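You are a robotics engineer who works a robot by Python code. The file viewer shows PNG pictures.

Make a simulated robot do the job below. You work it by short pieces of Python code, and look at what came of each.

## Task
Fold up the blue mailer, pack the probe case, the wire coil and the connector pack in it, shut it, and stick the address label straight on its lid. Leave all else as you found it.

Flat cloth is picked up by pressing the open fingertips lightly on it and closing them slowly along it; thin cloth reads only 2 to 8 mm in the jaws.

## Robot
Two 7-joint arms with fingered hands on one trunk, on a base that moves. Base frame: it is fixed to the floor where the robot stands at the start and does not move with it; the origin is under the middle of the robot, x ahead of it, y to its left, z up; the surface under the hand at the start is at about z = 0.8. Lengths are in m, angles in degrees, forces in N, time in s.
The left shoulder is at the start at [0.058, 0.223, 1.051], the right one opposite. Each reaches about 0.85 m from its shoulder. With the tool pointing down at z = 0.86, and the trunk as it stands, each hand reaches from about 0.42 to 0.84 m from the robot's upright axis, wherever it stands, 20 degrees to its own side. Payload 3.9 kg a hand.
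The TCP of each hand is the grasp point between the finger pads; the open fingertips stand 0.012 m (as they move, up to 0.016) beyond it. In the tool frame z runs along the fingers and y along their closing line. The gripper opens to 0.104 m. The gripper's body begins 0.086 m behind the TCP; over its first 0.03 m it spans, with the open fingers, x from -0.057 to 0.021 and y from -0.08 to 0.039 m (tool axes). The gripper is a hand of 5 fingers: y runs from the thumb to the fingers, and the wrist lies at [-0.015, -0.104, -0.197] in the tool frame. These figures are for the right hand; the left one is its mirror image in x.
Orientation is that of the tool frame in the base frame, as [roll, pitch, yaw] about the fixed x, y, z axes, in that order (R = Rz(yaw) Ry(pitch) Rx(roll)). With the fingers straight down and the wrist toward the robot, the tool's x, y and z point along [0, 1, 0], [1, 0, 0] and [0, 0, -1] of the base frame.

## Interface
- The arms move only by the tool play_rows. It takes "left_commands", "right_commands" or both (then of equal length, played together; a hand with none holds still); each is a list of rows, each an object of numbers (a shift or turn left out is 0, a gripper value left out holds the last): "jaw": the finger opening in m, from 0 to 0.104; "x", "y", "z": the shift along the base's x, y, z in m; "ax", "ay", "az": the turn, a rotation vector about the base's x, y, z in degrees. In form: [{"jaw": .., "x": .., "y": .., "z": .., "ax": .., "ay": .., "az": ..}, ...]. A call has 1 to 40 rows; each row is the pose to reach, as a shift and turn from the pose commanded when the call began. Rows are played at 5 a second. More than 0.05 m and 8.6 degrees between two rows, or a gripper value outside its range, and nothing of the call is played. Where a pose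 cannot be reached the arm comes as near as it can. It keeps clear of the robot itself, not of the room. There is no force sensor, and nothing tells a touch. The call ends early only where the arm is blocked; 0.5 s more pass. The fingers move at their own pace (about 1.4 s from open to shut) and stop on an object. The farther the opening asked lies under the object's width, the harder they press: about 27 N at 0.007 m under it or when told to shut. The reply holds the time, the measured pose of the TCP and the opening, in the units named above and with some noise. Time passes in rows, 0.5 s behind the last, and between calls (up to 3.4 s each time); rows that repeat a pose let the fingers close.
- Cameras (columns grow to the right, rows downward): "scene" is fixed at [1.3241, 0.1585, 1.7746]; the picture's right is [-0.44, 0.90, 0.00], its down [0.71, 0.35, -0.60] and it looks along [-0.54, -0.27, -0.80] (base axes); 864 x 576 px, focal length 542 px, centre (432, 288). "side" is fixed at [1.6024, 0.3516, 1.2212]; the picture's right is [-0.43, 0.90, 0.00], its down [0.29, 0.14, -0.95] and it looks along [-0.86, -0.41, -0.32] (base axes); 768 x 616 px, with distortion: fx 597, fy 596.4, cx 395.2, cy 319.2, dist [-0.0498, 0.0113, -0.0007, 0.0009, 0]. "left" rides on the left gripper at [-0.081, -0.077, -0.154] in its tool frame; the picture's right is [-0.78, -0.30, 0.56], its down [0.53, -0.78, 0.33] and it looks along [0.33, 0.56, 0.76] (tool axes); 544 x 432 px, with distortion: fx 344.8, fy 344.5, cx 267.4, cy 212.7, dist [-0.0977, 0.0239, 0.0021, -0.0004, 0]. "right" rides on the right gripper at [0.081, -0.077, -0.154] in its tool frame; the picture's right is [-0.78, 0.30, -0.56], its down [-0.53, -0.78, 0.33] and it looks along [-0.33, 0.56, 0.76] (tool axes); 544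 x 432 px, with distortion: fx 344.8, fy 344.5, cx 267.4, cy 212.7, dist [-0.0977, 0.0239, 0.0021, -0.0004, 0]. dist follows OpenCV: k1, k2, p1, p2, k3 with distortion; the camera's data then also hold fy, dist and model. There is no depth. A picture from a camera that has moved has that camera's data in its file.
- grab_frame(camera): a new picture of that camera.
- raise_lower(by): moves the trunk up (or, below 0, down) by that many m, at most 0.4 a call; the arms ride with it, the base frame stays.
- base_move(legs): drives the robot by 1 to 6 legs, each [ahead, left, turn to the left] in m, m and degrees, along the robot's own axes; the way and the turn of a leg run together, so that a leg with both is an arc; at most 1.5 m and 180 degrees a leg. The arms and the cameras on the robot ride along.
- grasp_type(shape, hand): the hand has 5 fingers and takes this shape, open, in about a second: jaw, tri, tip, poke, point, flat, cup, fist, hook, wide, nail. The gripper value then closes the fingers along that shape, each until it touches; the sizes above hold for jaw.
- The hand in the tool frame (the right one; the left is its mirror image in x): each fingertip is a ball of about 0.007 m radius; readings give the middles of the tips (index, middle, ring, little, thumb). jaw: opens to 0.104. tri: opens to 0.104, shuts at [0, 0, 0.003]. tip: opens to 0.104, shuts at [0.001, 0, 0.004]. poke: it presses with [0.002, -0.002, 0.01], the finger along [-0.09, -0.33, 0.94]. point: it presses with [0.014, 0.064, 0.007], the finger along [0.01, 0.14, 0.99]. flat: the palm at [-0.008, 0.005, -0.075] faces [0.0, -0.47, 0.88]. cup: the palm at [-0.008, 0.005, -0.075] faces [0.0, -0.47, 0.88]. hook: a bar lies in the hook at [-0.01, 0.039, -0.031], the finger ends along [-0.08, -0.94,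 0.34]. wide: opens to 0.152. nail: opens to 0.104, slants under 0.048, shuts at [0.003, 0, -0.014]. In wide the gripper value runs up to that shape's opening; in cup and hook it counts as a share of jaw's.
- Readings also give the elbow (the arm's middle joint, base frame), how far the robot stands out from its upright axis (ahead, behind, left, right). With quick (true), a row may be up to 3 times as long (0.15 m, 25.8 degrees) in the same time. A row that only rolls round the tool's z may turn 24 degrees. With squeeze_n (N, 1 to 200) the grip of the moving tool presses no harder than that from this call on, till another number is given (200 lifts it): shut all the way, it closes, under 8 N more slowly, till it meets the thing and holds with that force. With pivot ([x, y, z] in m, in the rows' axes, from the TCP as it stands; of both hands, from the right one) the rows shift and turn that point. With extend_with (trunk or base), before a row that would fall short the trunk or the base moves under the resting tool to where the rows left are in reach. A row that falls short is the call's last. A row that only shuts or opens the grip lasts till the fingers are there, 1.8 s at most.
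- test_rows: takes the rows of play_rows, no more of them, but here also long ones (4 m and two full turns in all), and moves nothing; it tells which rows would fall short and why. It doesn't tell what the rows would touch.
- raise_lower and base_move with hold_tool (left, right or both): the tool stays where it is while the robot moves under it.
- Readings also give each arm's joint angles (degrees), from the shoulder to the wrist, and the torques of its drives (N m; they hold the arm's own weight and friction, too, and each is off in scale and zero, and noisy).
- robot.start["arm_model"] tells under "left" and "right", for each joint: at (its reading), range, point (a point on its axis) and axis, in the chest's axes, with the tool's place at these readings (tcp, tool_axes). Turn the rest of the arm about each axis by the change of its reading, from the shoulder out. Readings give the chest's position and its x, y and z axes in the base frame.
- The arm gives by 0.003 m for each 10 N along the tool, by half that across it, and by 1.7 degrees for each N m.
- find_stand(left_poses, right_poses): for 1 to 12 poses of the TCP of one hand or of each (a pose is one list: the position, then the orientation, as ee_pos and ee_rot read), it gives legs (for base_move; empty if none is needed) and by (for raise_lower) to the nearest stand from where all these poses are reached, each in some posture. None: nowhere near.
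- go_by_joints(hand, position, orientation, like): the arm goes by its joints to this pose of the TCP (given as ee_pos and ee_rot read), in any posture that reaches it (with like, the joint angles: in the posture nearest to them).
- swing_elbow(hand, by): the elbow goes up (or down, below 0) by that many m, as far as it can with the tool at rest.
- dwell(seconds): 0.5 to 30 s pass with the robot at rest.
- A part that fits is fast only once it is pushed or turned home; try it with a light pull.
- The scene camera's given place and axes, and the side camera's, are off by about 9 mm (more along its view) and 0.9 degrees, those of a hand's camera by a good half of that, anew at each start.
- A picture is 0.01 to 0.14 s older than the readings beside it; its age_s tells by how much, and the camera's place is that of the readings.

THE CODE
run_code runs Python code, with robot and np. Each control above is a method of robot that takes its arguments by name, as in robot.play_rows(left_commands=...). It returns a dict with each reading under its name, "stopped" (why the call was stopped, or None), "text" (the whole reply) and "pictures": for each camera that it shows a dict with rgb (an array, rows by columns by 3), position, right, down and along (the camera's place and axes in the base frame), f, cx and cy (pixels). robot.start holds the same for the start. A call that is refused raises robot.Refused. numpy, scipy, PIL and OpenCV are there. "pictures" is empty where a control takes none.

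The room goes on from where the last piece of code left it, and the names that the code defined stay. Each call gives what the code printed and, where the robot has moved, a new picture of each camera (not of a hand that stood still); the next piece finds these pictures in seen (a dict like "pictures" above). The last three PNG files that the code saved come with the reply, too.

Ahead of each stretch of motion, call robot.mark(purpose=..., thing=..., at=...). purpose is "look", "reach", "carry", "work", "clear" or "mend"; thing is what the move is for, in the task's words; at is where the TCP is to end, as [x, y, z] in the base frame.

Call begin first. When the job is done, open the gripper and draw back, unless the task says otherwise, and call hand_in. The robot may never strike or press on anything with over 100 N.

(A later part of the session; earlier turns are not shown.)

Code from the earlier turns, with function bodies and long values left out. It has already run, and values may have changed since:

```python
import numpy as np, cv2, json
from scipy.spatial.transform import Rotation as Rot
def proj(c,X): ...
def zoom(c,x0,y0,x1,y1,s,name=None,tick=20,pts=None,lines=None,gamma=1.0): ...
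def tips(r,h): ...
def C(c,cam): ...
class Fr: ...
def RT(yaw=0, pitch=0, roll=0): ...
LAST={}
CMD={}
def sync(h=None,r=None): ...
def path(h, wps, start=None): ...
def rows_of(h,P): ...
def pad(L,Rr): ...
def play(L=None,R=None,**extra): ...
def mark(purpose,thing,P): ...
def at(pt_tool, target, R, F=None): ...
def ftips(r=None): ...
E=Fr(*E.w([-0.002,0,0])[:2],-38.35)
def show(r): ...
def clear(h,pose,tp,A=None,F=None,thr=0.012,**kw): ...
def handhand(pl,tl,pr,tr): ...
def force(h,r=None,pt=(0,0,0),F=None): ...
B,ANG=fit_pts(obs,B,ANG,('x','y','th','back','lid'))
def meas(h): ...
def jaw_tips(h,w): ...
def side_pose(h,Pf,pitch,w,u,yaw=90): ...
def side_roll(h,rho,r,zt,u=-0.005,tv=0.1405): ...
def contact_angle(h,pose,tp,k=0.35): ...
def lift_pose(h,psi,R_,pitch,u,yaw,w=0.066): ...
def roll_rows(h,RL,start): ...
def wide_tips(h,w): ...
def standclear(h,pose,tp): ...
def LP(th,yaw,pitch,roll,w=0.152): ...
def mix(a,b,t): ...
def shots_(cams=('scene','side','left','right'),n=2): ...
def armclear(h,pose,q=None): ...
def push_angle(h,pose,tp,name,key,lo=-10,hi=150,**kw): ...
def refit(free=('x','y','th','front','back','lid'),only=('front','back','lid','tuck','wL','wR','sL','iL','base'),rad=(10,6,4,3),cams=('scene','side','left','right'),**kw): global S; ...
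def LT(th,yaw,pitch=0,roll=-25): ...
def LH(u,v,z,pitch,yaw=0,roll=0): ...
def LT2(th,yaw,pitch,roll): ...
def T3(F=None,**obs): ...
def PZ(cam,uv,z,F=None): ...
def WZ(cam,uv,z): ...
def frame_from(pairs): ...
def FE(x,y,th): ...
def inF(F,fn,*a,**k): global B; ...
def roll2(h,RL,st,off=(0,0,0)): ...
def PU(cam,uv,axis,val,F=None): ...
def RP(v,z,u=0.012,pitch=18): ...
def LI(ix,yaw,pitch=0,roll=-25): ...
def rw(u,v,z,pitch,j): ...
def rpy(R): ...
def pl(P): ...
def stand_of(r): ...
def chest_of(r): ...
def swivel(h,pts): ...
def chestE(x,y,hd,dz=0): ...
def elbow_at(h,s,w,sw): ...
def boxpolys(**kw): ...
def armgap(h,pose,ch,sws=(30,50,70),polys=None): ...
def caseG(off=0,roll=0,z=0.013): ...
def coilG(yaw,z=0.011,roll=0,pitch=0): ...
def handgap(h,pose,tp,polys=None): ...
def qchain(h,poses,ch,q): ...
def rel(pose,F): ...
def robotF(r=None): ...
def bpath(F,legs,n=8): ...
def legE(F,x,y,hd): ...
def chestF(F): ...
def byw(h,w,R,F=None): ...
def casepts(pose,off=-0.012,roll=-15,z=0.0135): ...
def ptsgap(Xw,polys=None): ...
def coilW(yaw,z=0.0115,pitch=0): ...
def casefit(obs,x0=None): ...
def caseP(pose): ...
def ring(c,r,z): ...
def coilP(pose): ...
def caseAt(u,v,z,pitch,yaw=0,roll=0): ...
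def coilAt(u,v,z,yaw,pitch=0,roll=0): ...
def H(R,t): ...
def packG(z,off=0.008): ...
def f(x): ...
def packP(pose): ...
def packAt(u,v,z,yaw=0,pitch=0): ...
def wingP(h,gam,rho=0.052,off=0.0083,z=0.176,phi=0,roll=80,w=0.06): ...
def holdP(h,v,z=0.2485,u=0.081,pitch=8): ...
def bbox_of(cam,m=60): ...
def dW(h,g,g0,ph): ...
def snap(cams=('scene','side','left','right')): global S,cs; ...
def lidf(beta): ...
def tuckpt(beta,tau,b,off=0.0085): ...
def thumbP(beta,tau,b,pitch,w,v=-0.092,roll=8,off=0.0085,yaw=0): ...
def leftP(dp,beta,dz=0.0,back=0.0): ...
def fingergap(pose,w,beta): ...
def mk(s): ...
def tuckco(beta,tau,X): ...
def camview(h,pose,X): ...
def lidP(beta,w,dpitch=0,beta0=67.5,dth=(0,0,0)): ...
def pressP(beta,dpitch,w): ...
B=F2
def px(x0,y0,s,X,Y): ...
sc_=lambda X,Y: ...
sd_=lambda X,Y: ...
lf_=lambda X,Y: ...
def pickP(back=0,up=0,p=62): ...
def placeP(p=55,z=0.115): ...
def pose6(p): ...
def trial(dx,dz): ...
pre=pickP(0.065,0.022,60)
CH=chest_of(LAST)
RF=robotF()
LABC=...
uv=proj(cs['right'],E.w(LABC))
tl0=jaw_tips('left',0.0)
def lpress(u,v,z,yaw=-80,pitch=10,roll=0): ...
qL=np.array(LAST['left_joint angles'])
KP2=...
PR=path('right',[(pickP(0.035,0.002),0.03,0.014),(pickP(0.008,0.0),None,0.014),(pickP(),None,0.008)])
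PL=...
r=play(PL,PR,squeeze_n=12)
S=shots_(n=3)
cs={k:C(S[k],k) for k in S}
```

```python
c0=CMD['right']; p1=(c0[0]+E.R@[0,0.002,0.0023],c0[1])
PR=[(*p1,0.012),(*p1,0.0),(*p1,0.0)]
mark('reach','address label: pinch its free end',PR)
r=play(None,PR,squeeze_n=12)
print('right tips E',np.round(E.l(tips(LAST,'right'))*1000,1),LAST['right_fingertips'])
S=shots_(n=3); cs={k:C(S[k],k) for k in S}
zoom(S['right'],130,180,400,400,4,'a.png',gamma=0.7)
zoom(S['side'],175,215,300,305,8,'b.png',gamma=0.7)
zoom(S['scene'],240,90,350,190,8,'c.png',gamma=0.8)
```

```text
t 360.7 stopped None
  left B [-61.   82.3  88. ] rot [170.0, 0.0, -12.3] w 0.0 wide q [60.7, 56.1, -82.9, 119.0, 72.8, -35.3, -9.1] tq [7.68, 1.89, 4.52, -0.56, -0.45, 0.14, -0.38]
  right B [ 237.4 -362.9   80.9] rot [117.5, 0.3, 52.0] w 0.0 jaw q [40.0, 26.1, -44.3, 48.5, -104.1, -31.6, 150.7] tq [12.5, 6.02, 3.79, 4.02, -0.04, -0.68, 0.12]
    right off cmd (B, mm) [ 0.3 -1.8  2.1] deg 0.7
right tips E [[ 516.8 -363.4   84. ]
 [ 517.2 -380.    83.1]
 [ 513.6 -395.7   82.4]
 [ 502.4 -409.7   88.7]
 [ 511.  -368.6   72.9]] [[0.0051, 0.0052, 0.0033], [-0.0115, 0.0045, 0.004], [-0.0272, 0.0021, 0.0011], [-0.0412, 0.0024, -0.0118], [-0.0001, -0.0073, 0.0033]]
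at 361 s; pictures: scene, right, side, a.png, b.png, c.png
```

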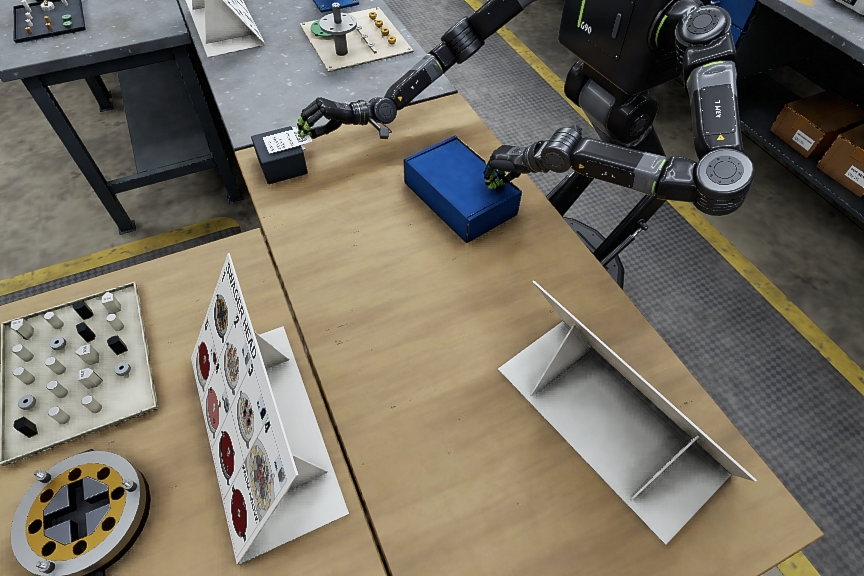

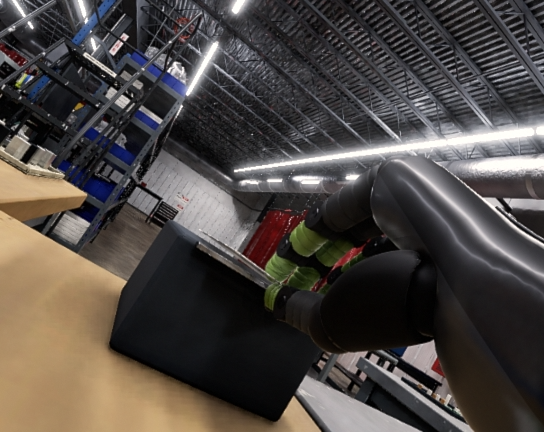

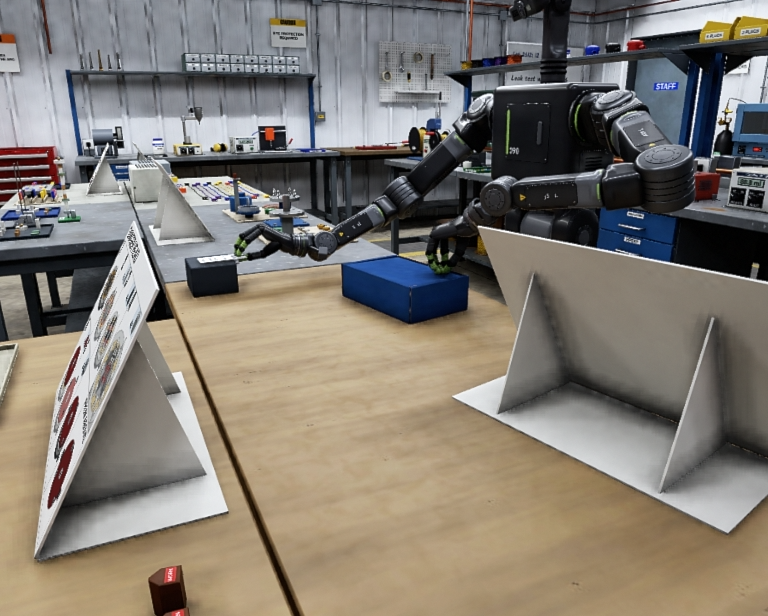

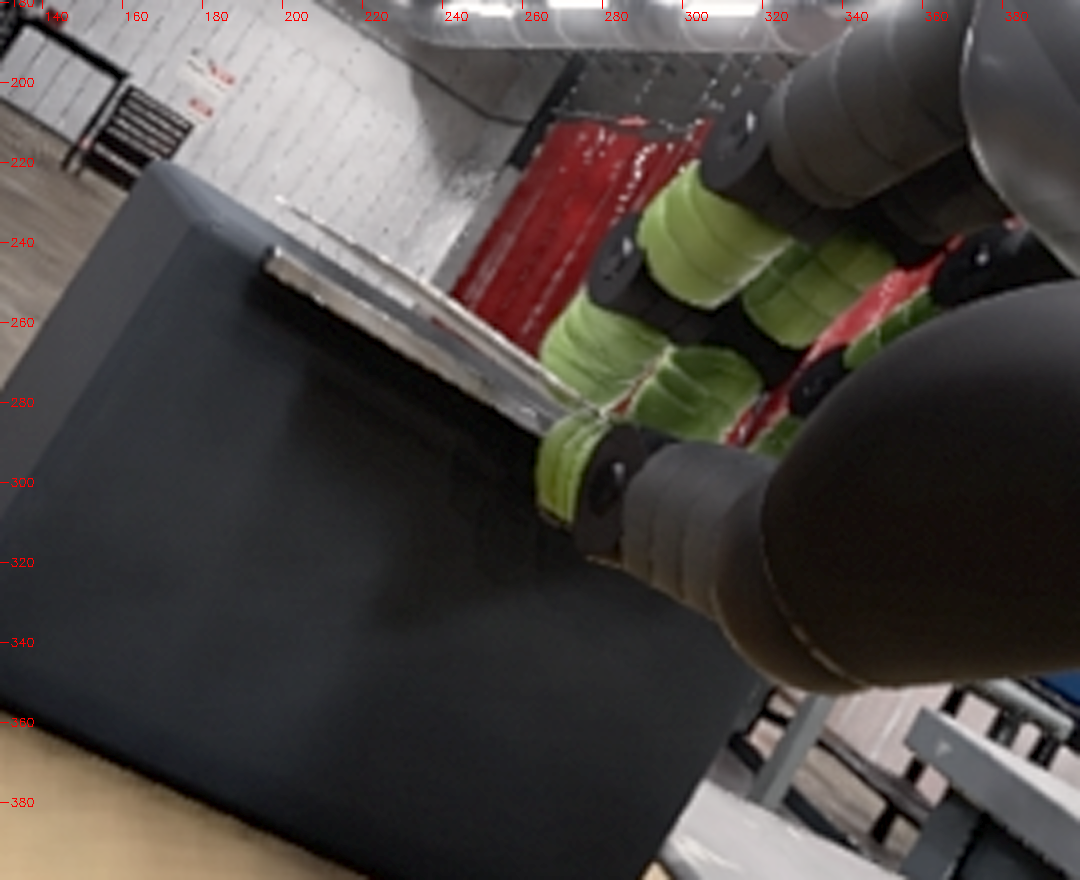

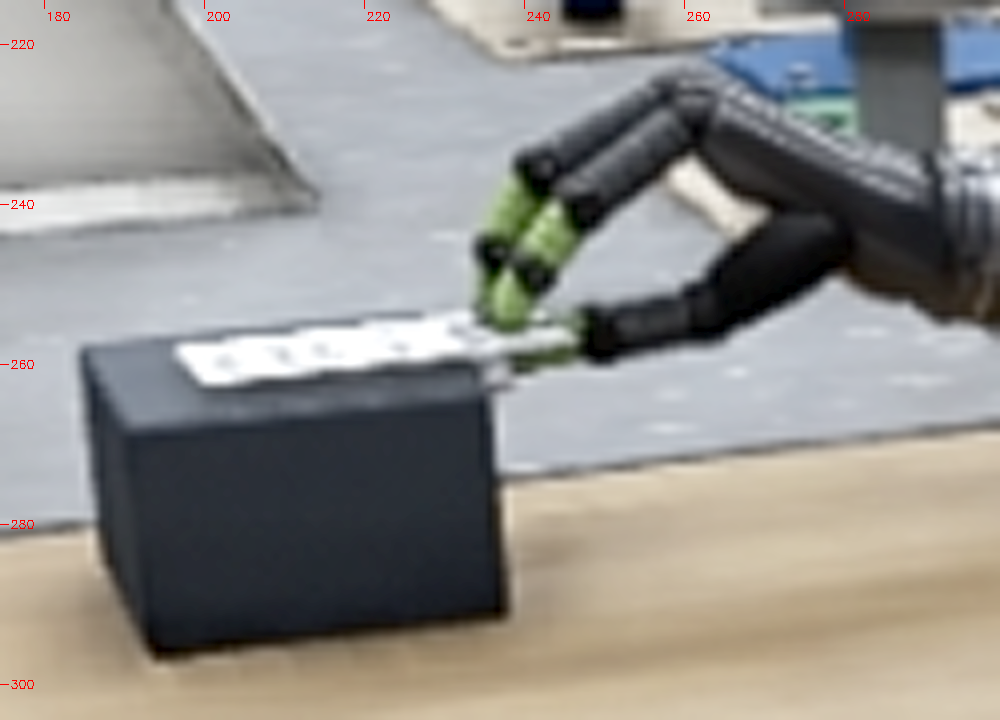

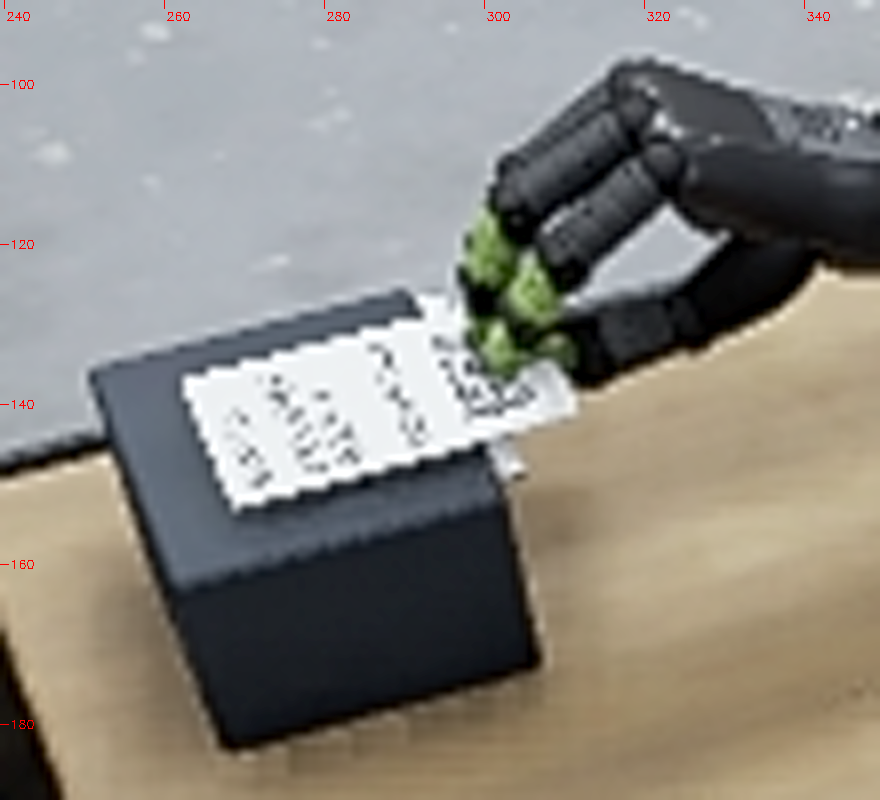

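```python
c0=CMD['right']
PR=[(c0[0]+E.R@np.array(d),c0[1],None) for d in ([-0.002,0,0.005],[-0.008,0,0.014],[-0.02,0.002,0.028],[-0.038,0.008,0.044],[-0.058,0.018,0.058])]
mark('carry','address label: take it off the dispenser',PR)
r=play(None,PR)
print('right tips E',np.round(E.l(tips(LAST,'right'))*1000,1),LAST['right_fingertips'])
S=shots_(n=4); cs={k:C(S[k],k) for k in S}
zoom(S['right'],100,150,400,400,3,'a.png',gamma=0.7)
zoom(S['side'],175,195,320,305,7,'b.png',gamma=0.7)
zoom(S['scene'],240,70,380,190,7,'c.png',gamma=0.8)
```

```text
t 362.3 stopped None
  left B [-60.9  82.2  88. ] rot [170.0, 0.0, -12.3] w 0.0 wide q [60.8, 56.2, -82.8, 119.1, 72.9, -35.5, -9.0] tq [8.26, 2.53, 4.6, -0.17, -0.48, 0.18, -0.38]
  right B [ 183.  -333.7  137.2] rot [118.0, 0.0, 51.8] w 0.0 jaw q [24.2, 28.4, -25.8, 80.2, -76.6, -23.2, 108.8] tq [10.86, 7.03, 4.92, 7.45, -0.36, -0.58, 0.04]
    right off cmd (B, mm) [-0.8 -1.6  0.4] deg 0.1
right tips E [[ 456.9 -344.1  140.4]
 [ 455.9 -361.8  138.6]
 [ 451.8 -378.2  136.9]
 [ 443.2 -391.7  144.9]
 [ 451.2 -349.3  130.9]] [[0.0064, 0.005, 0.0025], [-0.0113, 0.0029, 0.0024], [-0.0277, -0.0005, -0.0004], [-0.0412, 0.0024, -0.0118], [0.0012, -0.0061, 0.0019]]
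at 362 s; pictures: scene, right, side, a.png, b.png, c.png
```

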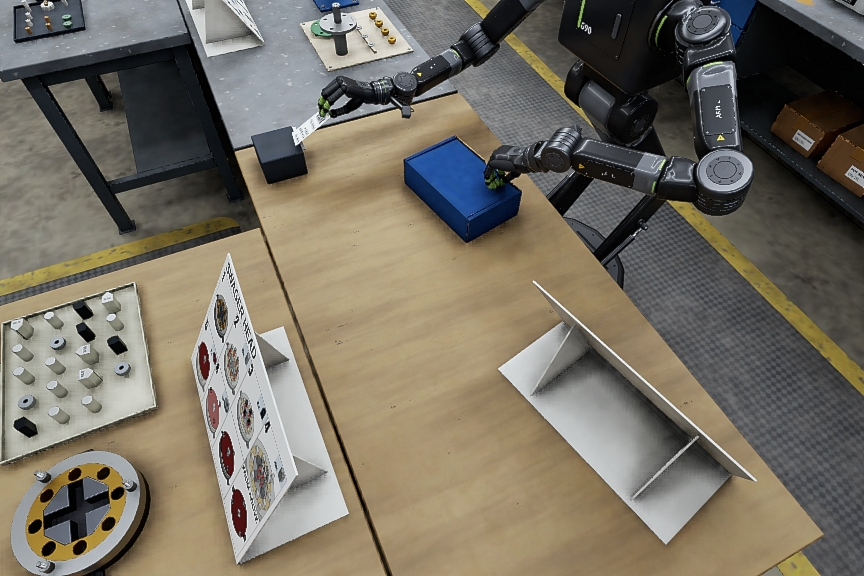

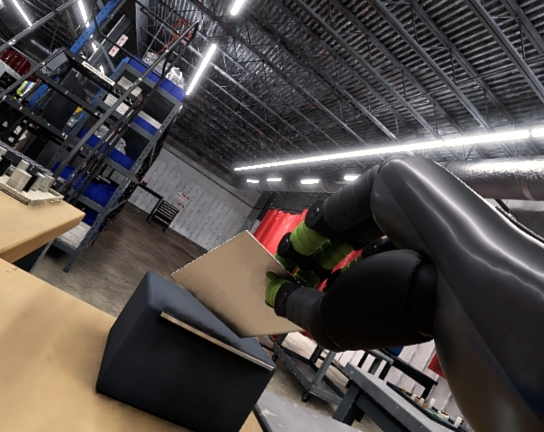

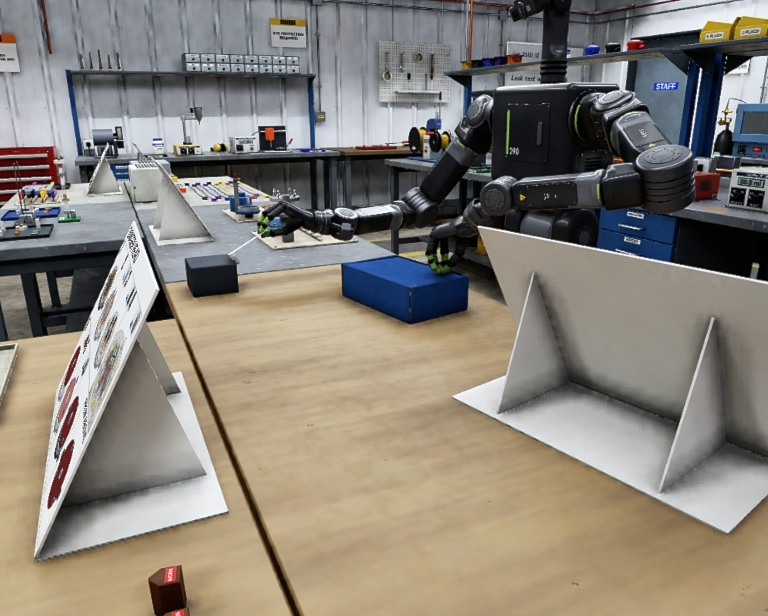

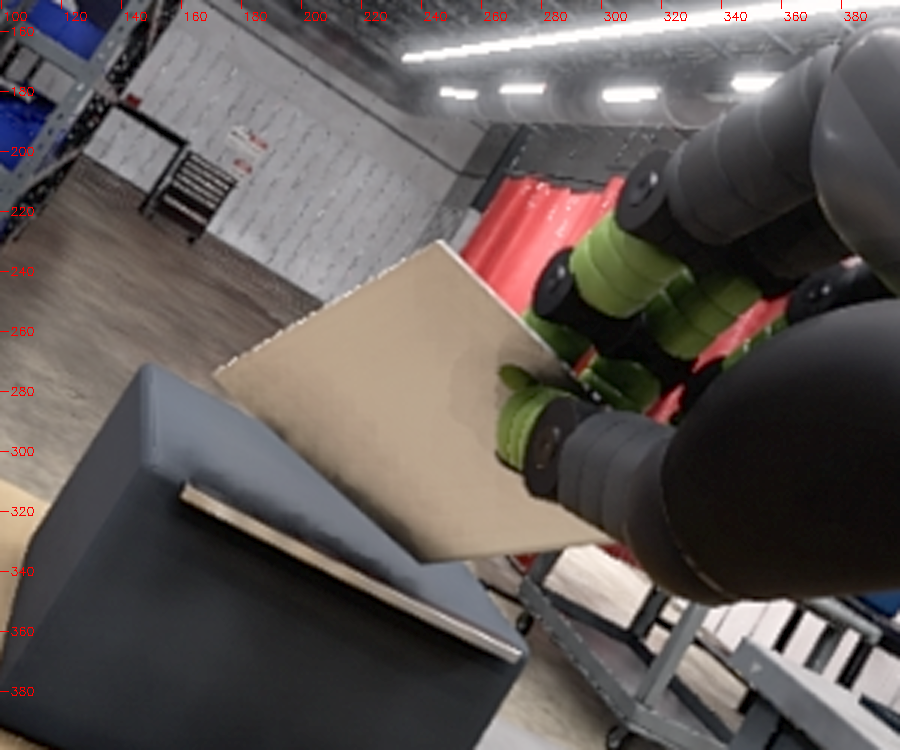

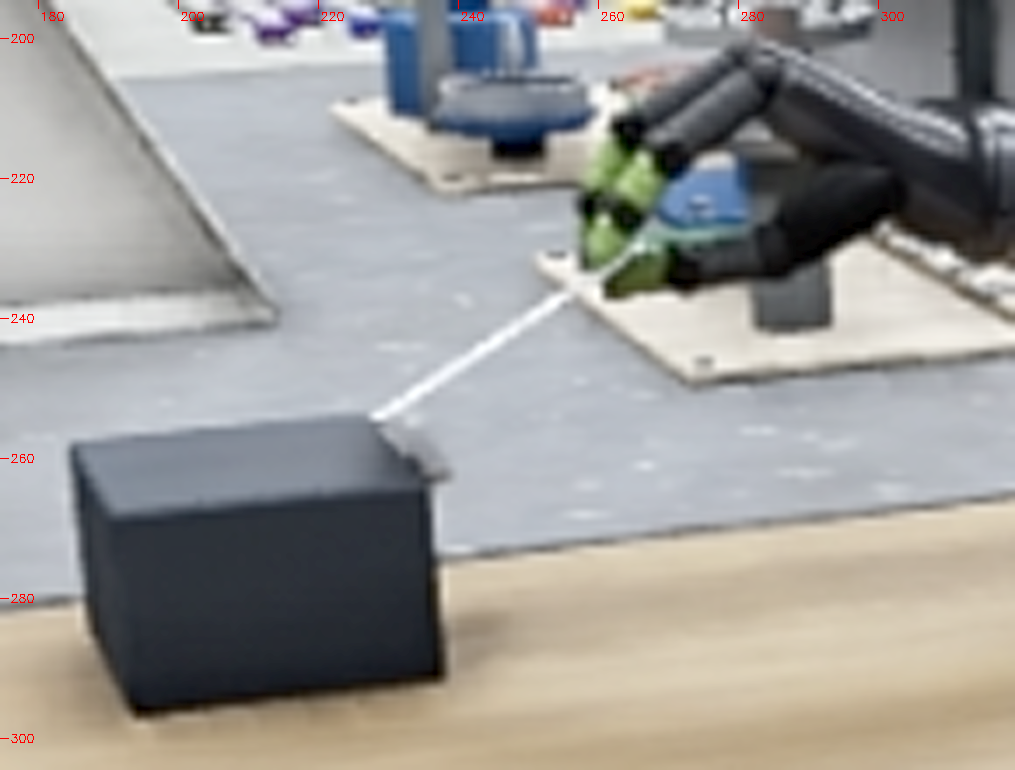

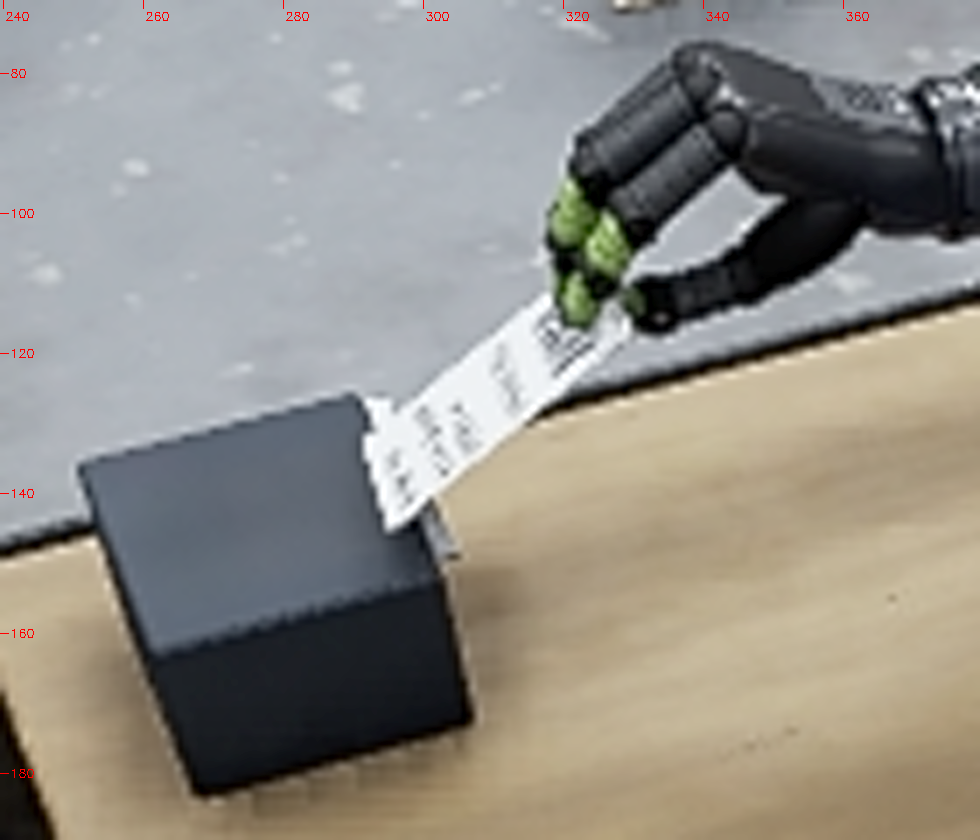

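```python
from scipy.optimize import least_squares
LW,LL=0.076,0.1154
LC=np.array([[-LL/2,LW/2,0],[-LL/2,-LW/2,0],[LL/2,-LW/2,0],[LL/2,LW/2,0]])  # near-left, near-right, far-right, far-left
def labfit(obs,x0,F=None,lines=()):
    F=F or E
    def pts(x): return F.w(LC@Rot.from_euler('xyz',x[3:6],degrees=True).as_matrix().T+x[:3])
    def res(x):
        P=pts(x); o=[proj(cs[c],P[i])-np.array(uv) for c,i,uv in obs]
        for c,i,j,uv in lines:
            a,b=proj(cs[c],P[i]),proj(cs[c],P[j]); d=(b-a)/np.linalg.norm(b-a); o.append([np.cross(np.r_[d,0],np.r_[np.array(uv)-a,0])[2]])
        return np.concatenate(o)
    s=least_squares(res,x0,x_scale=[.001]*3+[1]*3); P=pts(s.x)
    print('centre',np.round(s.x[:3]*1000,1),'rpy',np.round(s.x[3:],1),'res',np.round(s.fun,1)); print(np.round(F.l(P)*1000,1))
    return s.x,P
rc=lambda X,Y:px(100,150,3,X,Y); sc2=lambda X,Y:px(240,70,7,X,Y)
obsL=[('right',0,rc(441,240)),('right',3,rc(213,373)),('right',2,rc(422,562)),('scene',3,sc2(388,535)),('scene',0,sc2(632,328))]
x,P=labfit(obsL,[0.49,-0.35,0.11,8,30,0],lines=[('right',1,2,rc(610,543)),('right',0,1,rc(520,315))])
pm,Rm=meas('right'); print('tool',np.round((P-pm)@Rm*1000,1))
Rl=E.R@Rot.from_euler('xyz',x[3:],degrees=True).as_matrix(); cl_=E.w(x[:3]); print('tips in label frame',np.round((tips(LAST,'right')-cl_)@Rl*1000,1))
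```

```text
centre [ 493.7 -351.   115.2] rpy [14.1 28.2  0.4] res [ 0.3 -0.1 -0.1  0.2 -0.2  0.3 -0.1 -1.5  0.3 -0.5 -0.5 -0.6]
[[ 447.  -314.4  150.7]
 [ 438.7 -388.2  134.3]
 [ 540.4 -387.5   79.8]
 [ 548.7 -313.7   96.1]]
tool [[ 36.1   9.4 -11. ]
 [-37.7  -9.  -10.7]
 [-37.2  -9.4 104.6]
 [ 36.5   9.  104.4]]
tips in label frame [[-44.3   8.1   2.9]
 [-44.5  -9.6   5.2]
 [-47.3 -26.3   5.8]
 [-58.8 -38.7  11.9]
 [-44.9   0.4  -6.6]]
at 362 s; pictures: none, as the robot has not moved
```

```python
def sethold(P):
    global LT_P,LT_R
    pm,Rm=meas('right'); T=(P-pm)@Rm
    ex=(T[2]+T[3]-T[0]-T[1]); ex/=np.linalg.norm(ex); ey=(T[0]+T[3]-T[1]-T[2]); ey-=ex*(ey@ex); ey/=np.linalg.norm(ey)
    LT_R=np.c_[ex,ey,np.cross(ex,ey)]; LT_P=T
sethold(P); sync('right'); CH=chest_of(LAST)
UF=0.0015+LL/2
def lidz(u,beta=2.7): return 0.081+(0.081-u)*np.tan(np.radians(beta))
def labP(theta,h,u=UF,v=0.0,yaw=0):
    R=Rot.from_euler('z',yaw,degrees=True).as_matrix()@Rot.from_euler('y',theta,degrees=True).as_matrix()@LT_R.T
    return at((LT_P[2]+LT_P[3])/2,[u,v,lidz(u)+h],R)
hovR=labP(24,0.022)
wr=[(labP(26,0.042,u=0.19,v=-0.24,yaw=-7),None,0.032),(labP(24,0.036,u=0.085,v=-0.06,yaw=-1),None,0.04),(hovR,None,0.02)]
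PR=path('right',wr); tr=np.array(LAST['right_fingertips'])
tlm=np.array(LAST['left_fingertips']); print(tlm)
def lidx(u,v,z,yaw=-78,pitch=10,roll=0): return at(tlm[0],[u,v,z],RT(yaw,pitch,roll))
c0=CMD['left']; hovL=lidx(0.047,0.085,0.130)
PL=path('left',[((c0[0]+[0,0,0.012],c0[1]),None,0.006),(lidx(-0.04,0.082,0.122),None,0.02),(hovL,None,0.022)])
print(len(PL),len(PR))
PLp,PRp=pad(PL,PR)
qr,_=qchain('right',[p[:2] for p in PRp],CH,np.array(LAST['right_joint angles'])); ql,_=qchain('left',[p[:2] for p in PLp],CH,np.array(LAST['left_joint angles']))
for i,(a,b) in enumerate(zip(PLp,PRp)):
    Lp=B.l(b[0]+LT_P@b[1].T)
    print(i,np.round(B.l(b[0])*1000),qr[i],'lab zmin',round(Lp[:,2].min()*1000),clear('right',b,tr,thr=0.025),armgap('right',b,CH,sws=(0,20,40)),'|',ql[i],handhand(a,tlm,b,tr))
print(camview('left',hovL,np.vstack([hovR[0]+LT_P@hovR[1].T,B.w(np.array([[.081,.12,.081],[.081,-.12,.081],[-.078,-.12,.088],[-.078,.12,.088]]))])).tolist())
r=robot.test_rows(left_commands=rows_of('left',PLp),right_commands=rows_of('right',PRp)); print(r['text'][:200])
```

```text
[[-0.0089  0.0039  0.0042]
 [ 0.011   0.0037  0.0027]
 [ 0.027   0.0043 -0.0004]
 [ 0.0432  0.0058 -0.0123]
 [-0.0004 -0.0014  0.0014]]
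9 15
0 [ 166. -312.  142.] (0, 52, 42) lab zmin 87  (501, 694, 112, 73) | (0, 25, 83) Lmid-Rcam:222
1 [ 148. -291.  148.] (0, 52, 42) lab zmin 95  (482, 688, 108, 72) | (0, 24, 82) Lmid-Rcam:205
2 [ 131. -270.  153.] (0, 48, 42) lab zmin 103  (462, 679, 103, 72) | (0, 26, 81) Lmid-Rcam:193
3 [ 114. -249.  158.] (0, 44, 43) lab zmin 110  (443, 672, 96, 76) | (0, 28, 80) Lmid-Rcam:185
4 [  97. -228.  163.] (0, 39, 45) lab zmin 118  (425, 665, 93, 80) | (0, 29, 79) Lmid-Rcam:183
5 [  79. -199.  163.] (0, 35, 42) lab zmin 118  (409, 646, 82, 83) | (0, 34, 77) Lix-Rcam:178
6 [  61. -171.  162.] (0, 32, 39) lab zmin 117  (395, 628, 76, 87) | (0, 39, 76) Lix-Rcam:180
7 [  43. -143.  161.] (0, 30, 36) lab zmin 117  (383, 611, 77, 91) | (0, 44, 74) Lmid-Rix:175
8 [  25. -114.  160.] (0, 27, 32) lab zmin 117  (373, 595, 85, 94) | (0, 49, 72) Lmid-Rix:158
9 [  7. -86. 160.] (0, 26, 28) lab zmin 117  (366, 580, 98, 97) | (0, 49, 71) Lix-Rix:138
10 [-11. -58. 159.] (0, 25, 23) lab zmin 117  (360, 566, 112, 99) | (0, 49, 70) Lix-Rix:120
11 [-17. -43. 156.] (0, 25, 21) lab zmin 114  (362, 556, 117, 96) | (0, 49, 69) Lix-Rix:111
12 [-24. -28. 153.] (0, 26, 19) lab zmin 110  (365, 547, 121, 94) | (0, 49, 68) Lix-Rix:103
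13 [-30. -14. 149.] (0, 27, 18) lab zmin 107  (368, 538, 126, 92) | (0, 49, 68) Lix-Rix:97
14 [-36.   1. 146.] (0, 28, 16) lab zmin 104  (371, 530, 131, 91) | (0, 49, 67) Lix-RixT:92
[[412.0, 103.0], [377.0, 31.0], [281.0, 148.0], [286.0, 222.0], [285.0, 354.0], [273.0, 117.0], [417.0, 26.0], [572.0, 281.0]]
every row is in reach
left fingertips at the last pose, as now bent (base frame): [[0.465, -0.168, 0.929], [0.483, -0.172, 0.931], [0.499, -0.176, 0.934], [0.515, -0.18, 0.946], [0.474, -0.164, 0.931]
at 362 s; pictures: scene, side
```

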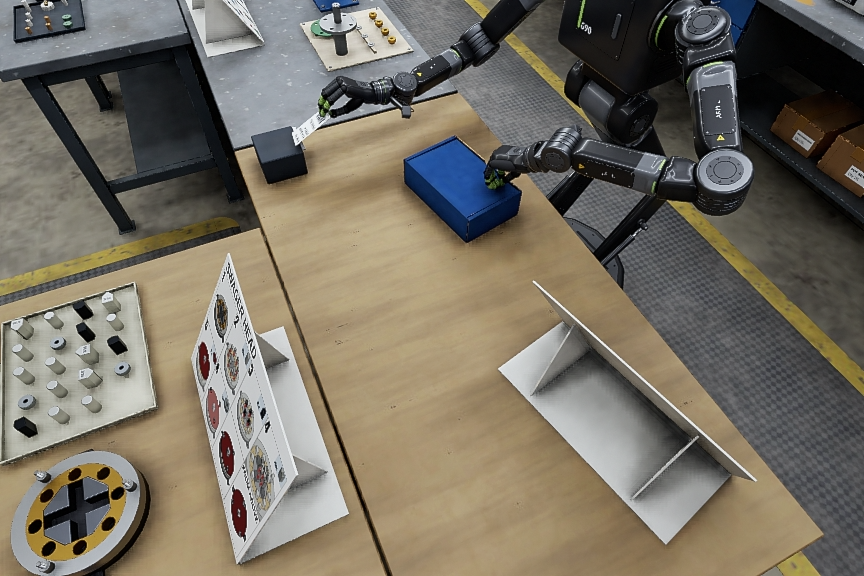

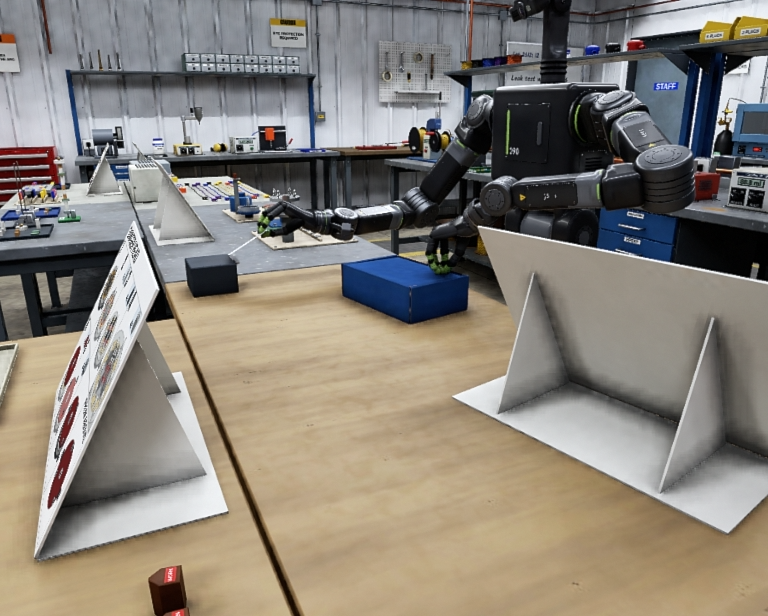

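```python
mark('carry','address label: to the middle of the lid',PR)
r=play(PL,PR)
print(LAST['right_fingertips'])
S=shots_(n=4); cs={k:C(S[k],k) for k in S}
pm,Rm=meas('right'); Pw=pm+LT_P@Rm.T; print(np.round(B.l(Pw)*1000,1))
LIDC=np.array([[.081,.12,.081],[.081,-.12,.081],[-.078,-.12,.0885],[-.078,.12,.0885],[.081,.12,.081]])
for cam,box,s,nm in(('left',(200,0,544,400),3,'a.png'),('right',(0,100,420,432),2.5,'b.png'),('side',(320,200,500,340),6,'c.png')):
    zoom(S[cam],*box,s,nm,gamma=0.8,pts=np.vstack([proj(cs[cam],Pw),proj(cs[cam],B.w(LIDC))]))
```

```text
t 366.4 stopped None
  left B [ 52.2  90.6 133.3] rot [170.0, -0.1, -14.9] w 0.0 wide q [68.9, 48.1, -76.8, 96.3, 99.7, -46.3, -35.3] tq [14.98, 2.8, 9.11, 1.49, 0.37, 0.64, -0.19]
  right B [-37.3  -0.9 146.2] rot [114.4, 12.6, 68.2] w 0.0 jaw q [1.3, 16.9, -54.2, 116.0, -85.4, -42.0, 72.7] tq [4.33, -1.28, 1.9, 8.3, -0.75, 0.18, 0.05]
    left off cmd (B, mm) [-2.6 -0.7 -0.2] deg 0.2
    right off cmd (B, mm) [-0.9 -1.5 -0. ] deg 0.4
[[0.0064, 0.005, 0.0025], [-0.0113, 0.0029, 0.0024], [-0.0277, -0.0005, -0.0004], [-0.0412, 0.0024, -0.0118], [-0.0002, -0.0055, 0.003]]
[[-46.9  36.5 151.1]
 [-47.3 -39.5 150.8]
 [ 58.1 -39.9 103.8]
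 [ 58.5  36.1 104.1]]
at 366 s; pictures: scene, right, left, side, a.png, b.png, c.png
```

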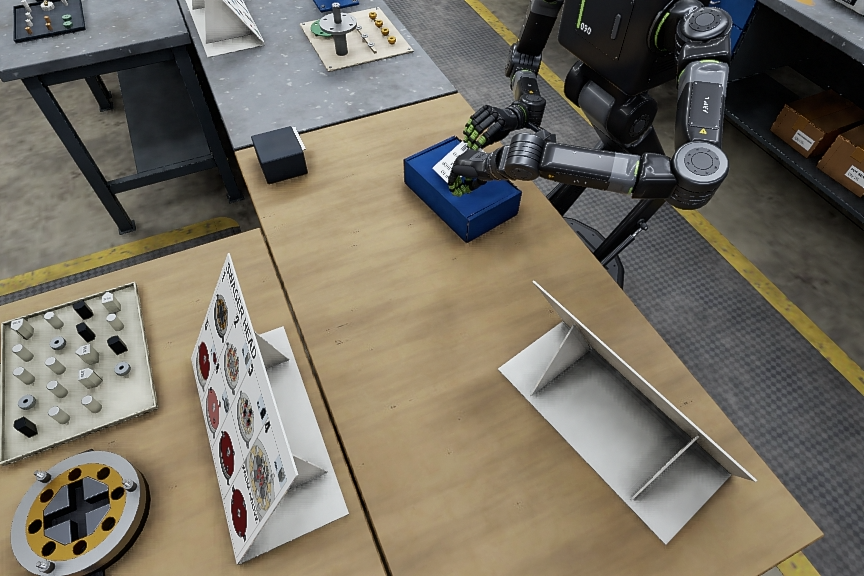

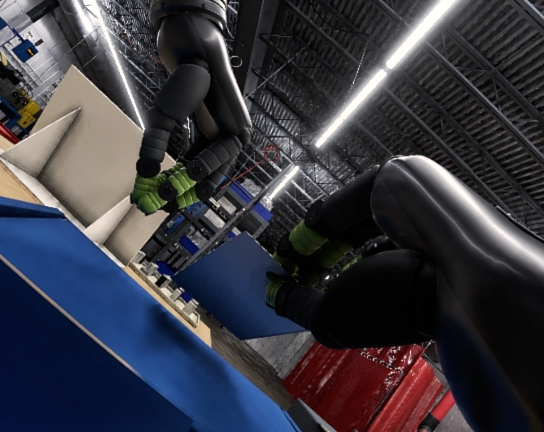

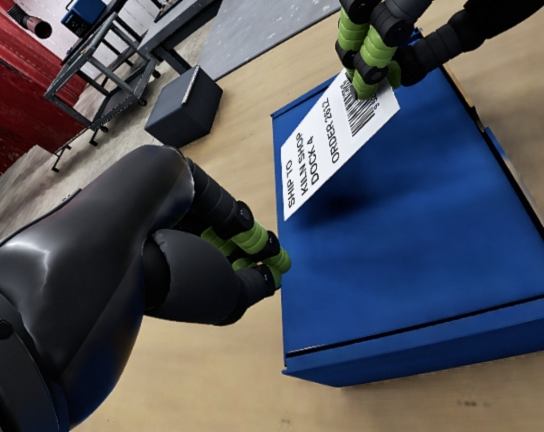

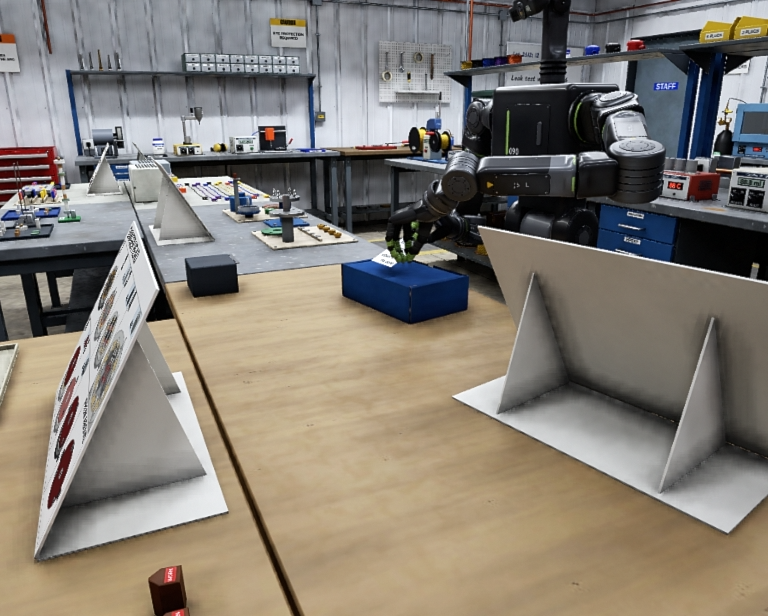

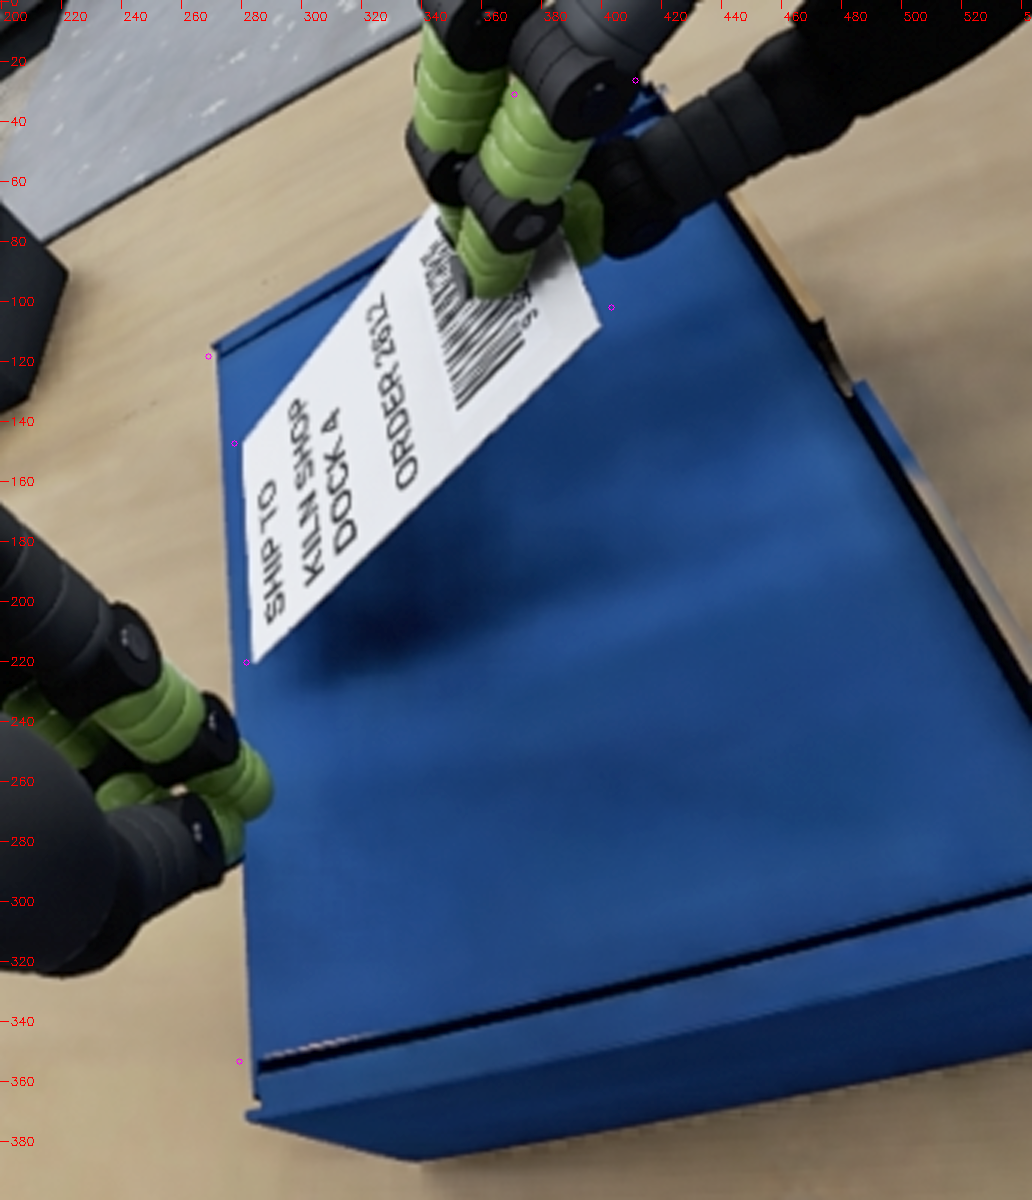

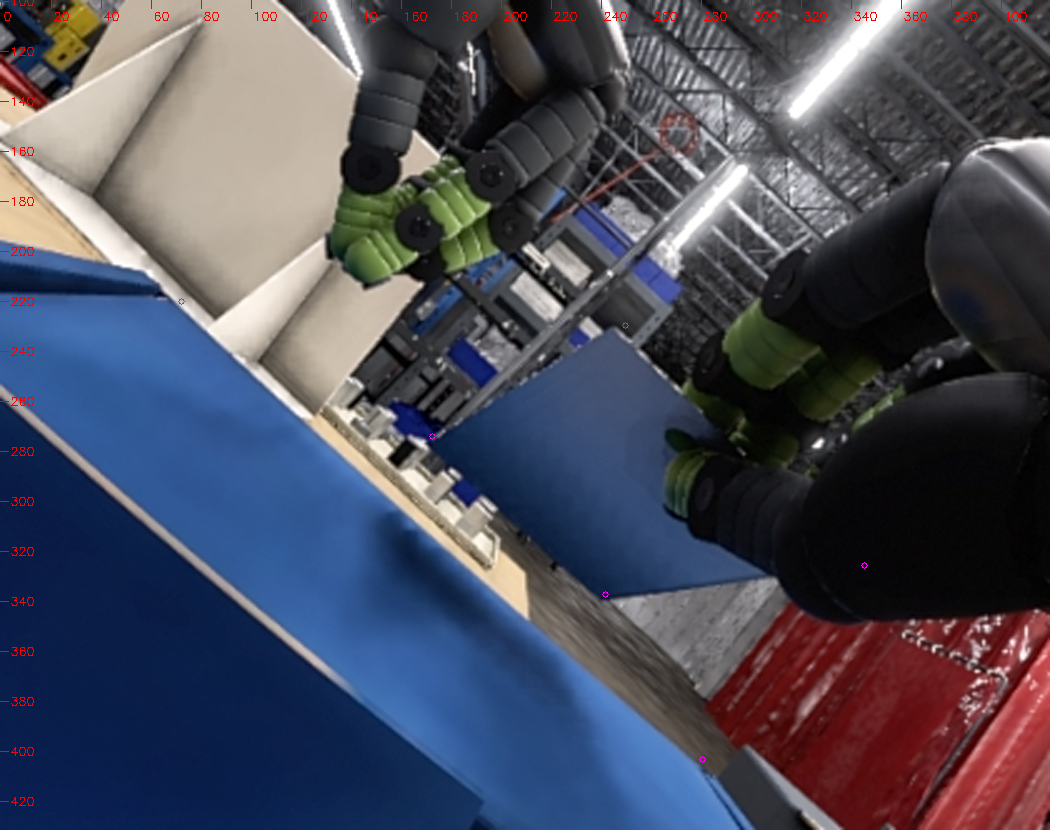

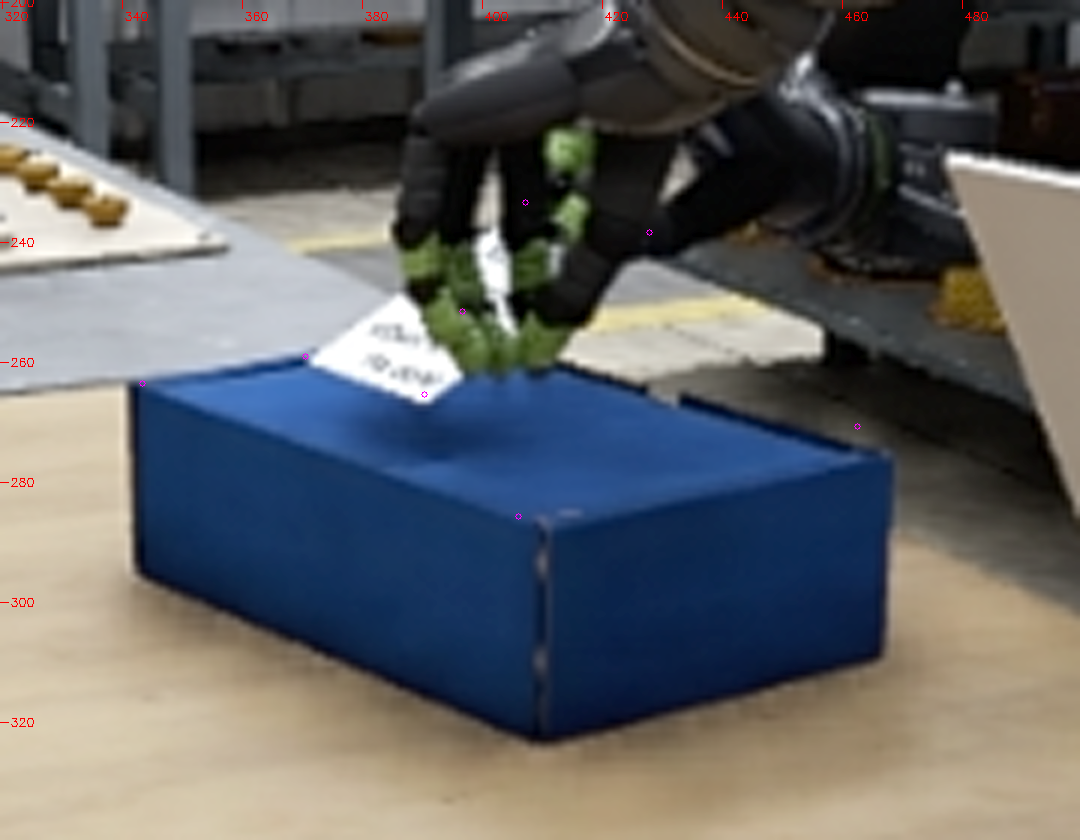

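```python
ANG.update(lid=91.3,tuck=88)
la=lambda X,Y:px(200,0,3,X,Y); ra=lambda X,Y:px(0,100,2.5,X,Y); sa=lambda X,Y:px(320,200,6,X,Y)
def edgepts(cam,p0,p1,n=25,hw=4,ch=None):
    img=S[cam]['rgb'].astype(np.float32); g=img[...,0] if ch is None else ch(img)
    p0,p1=np.array(p0,float),np.array(p1,float); d=(p1-p0)/np.linalg.norm(p1-p0); nn=np.array([-d[1],d[0]]); out=[]
    ts=np.arange(-hw,hw+.01,0.25)
    for t in np.linspace(0,1,n):
        c=p0+(p1-p0)*t; Q=(c+ts[:,None,None]*nn+np.arange(-2,3)[None,:,None]*d).astype(np.float32)
        pr=cv2.remap(g,Q[...,0],Q[...,1],cv2.INTER_CUBIC).mean(1); gr=np.abs(np.gradient(pr)); w=np.clip(gr-0.5*gr.max(),0,None)
        out.append(c+nn*(w@ts/w.sum()))
    return np.array(out)
def lineon(cam,pts,z,along):
    X=np.array([PZ(cam,p,z) for p in pts])[:,:2]; a,b=(X[:,0],X[:,1]) if along=='u' else (X[:,1],X[:,0])
    k=np.polyfit(a,b,1); return round(k[1],1),round(np.degrees(np.arctan(k[0]))*(1 if along=='u' else -1),2),round(np.std(b-np.polyval(k,a)),2),round(a.min()),round(a.max())
e1=np.vstack([edgepts('left',la(217,375),la(234,690)),edgepts('left',la(246,890),la(253,1060),10)])
print('back edge (left cam): u0,yaw',lineon('left',e1,0.081,'v'))
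e2=edgepts('left',la(232,333),la(385,243),12); print('right outer rim',lineon('left',e2,0.081,'u'))
e3=edgepts('left',la(300,1062),la(1010,900),25,3,ch=lambda i:i[...,2]); print('left gap',lineon('left',e3,0.081,'u'))
e4=edgepts('left',la(300,1110),la(1010,958),25,3,ch=lambda i:i[...,2]); print('left outer rim',lineon('left',e4,0.081,'u'))
obsL=[('left',0,la(602,325)),('left',3,la(254,665)),('left',2,la(243,442)),('right',0,ra(615,328)),('right',3,ra(438,439)),('right',2,ra(610,599)),('side',3,sa(427,405)),('side',2,sa(308,365))]
x,P=labfit(obsL,[0.005,0,0.127,0,24,0],F=B,lines=[('left',1,2,la(432,207)),('left',0,1,la(565,240)),('right',1,2,ra(770,578))])
x2,P2=labfit(obsL[:3],x,F=B,lines=[('left',1,2,la(432,207)),('left',0,1,la(565,240))])
x3,P3=labfit(obsL[3:6],x,F=B,lines=[('right',1,2,ra(770,578)),('right',0,1,ra(685,400))])
```

```text
back edge (left cam): u0,yaw (np.float64(77.9), np.float64(-0.1), np.float64(0.13), -107, 120)
right outer rim (np.float64(-125.0), np.float64(-1.27), np.float64(1.04), 9, 71)
left gap (np.float64(122.7), np.float64(-0.27), np.float64(0.25), -66, 66)
left outer rim (np.float64(132.2), np.float64(0.22), np.float64(0.08), -62, 66)
centre [  6.5  -1.9 126. ] rpy [-0.  24.5 -1.8] res [ 0.5 -1.  -3.  -1.  -1.5 -0.1 -0.4 -1.  -2.8  2.2 -1.8  1.2 -1.6 -0.9
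 -0.7 -0.9 -0.6 -1.9 -0.1]
[[-44.8  37.7 149.9]
 [-47.2 -38.3 149.9]
 [ 57.7 -41.6 102.1]
 [ 60.1  34.4 102.1]]
centre [  6.8  -3.3 123.9] rpy [-0.8 25.5 -1.9] res [-0.3  0.3 -0.1 -0.4  0.1  0.6 -0.4 -0.6]
[[-44.2  36.5 148.3]
 [-46.3 -39.5 149.2]
 [ 57.8 -43.   99.4]
 [ 59.9  33.   98.5]]
centre [  8.4  -2.8 126.8] rpy [ 0.7 23.2 -2. ] res [-0.3  0.1  0.2  0.3 -0.3 -0.4  0.3  0.4]
[[-43.2  37.  149.9]
 [-46.1 -39.  149.1]
 [ 59.9 -42.6 103.7]
 [ 62.9  33.3 104.5]]
at 366 s; pictures: none, as the robot has not moved
```

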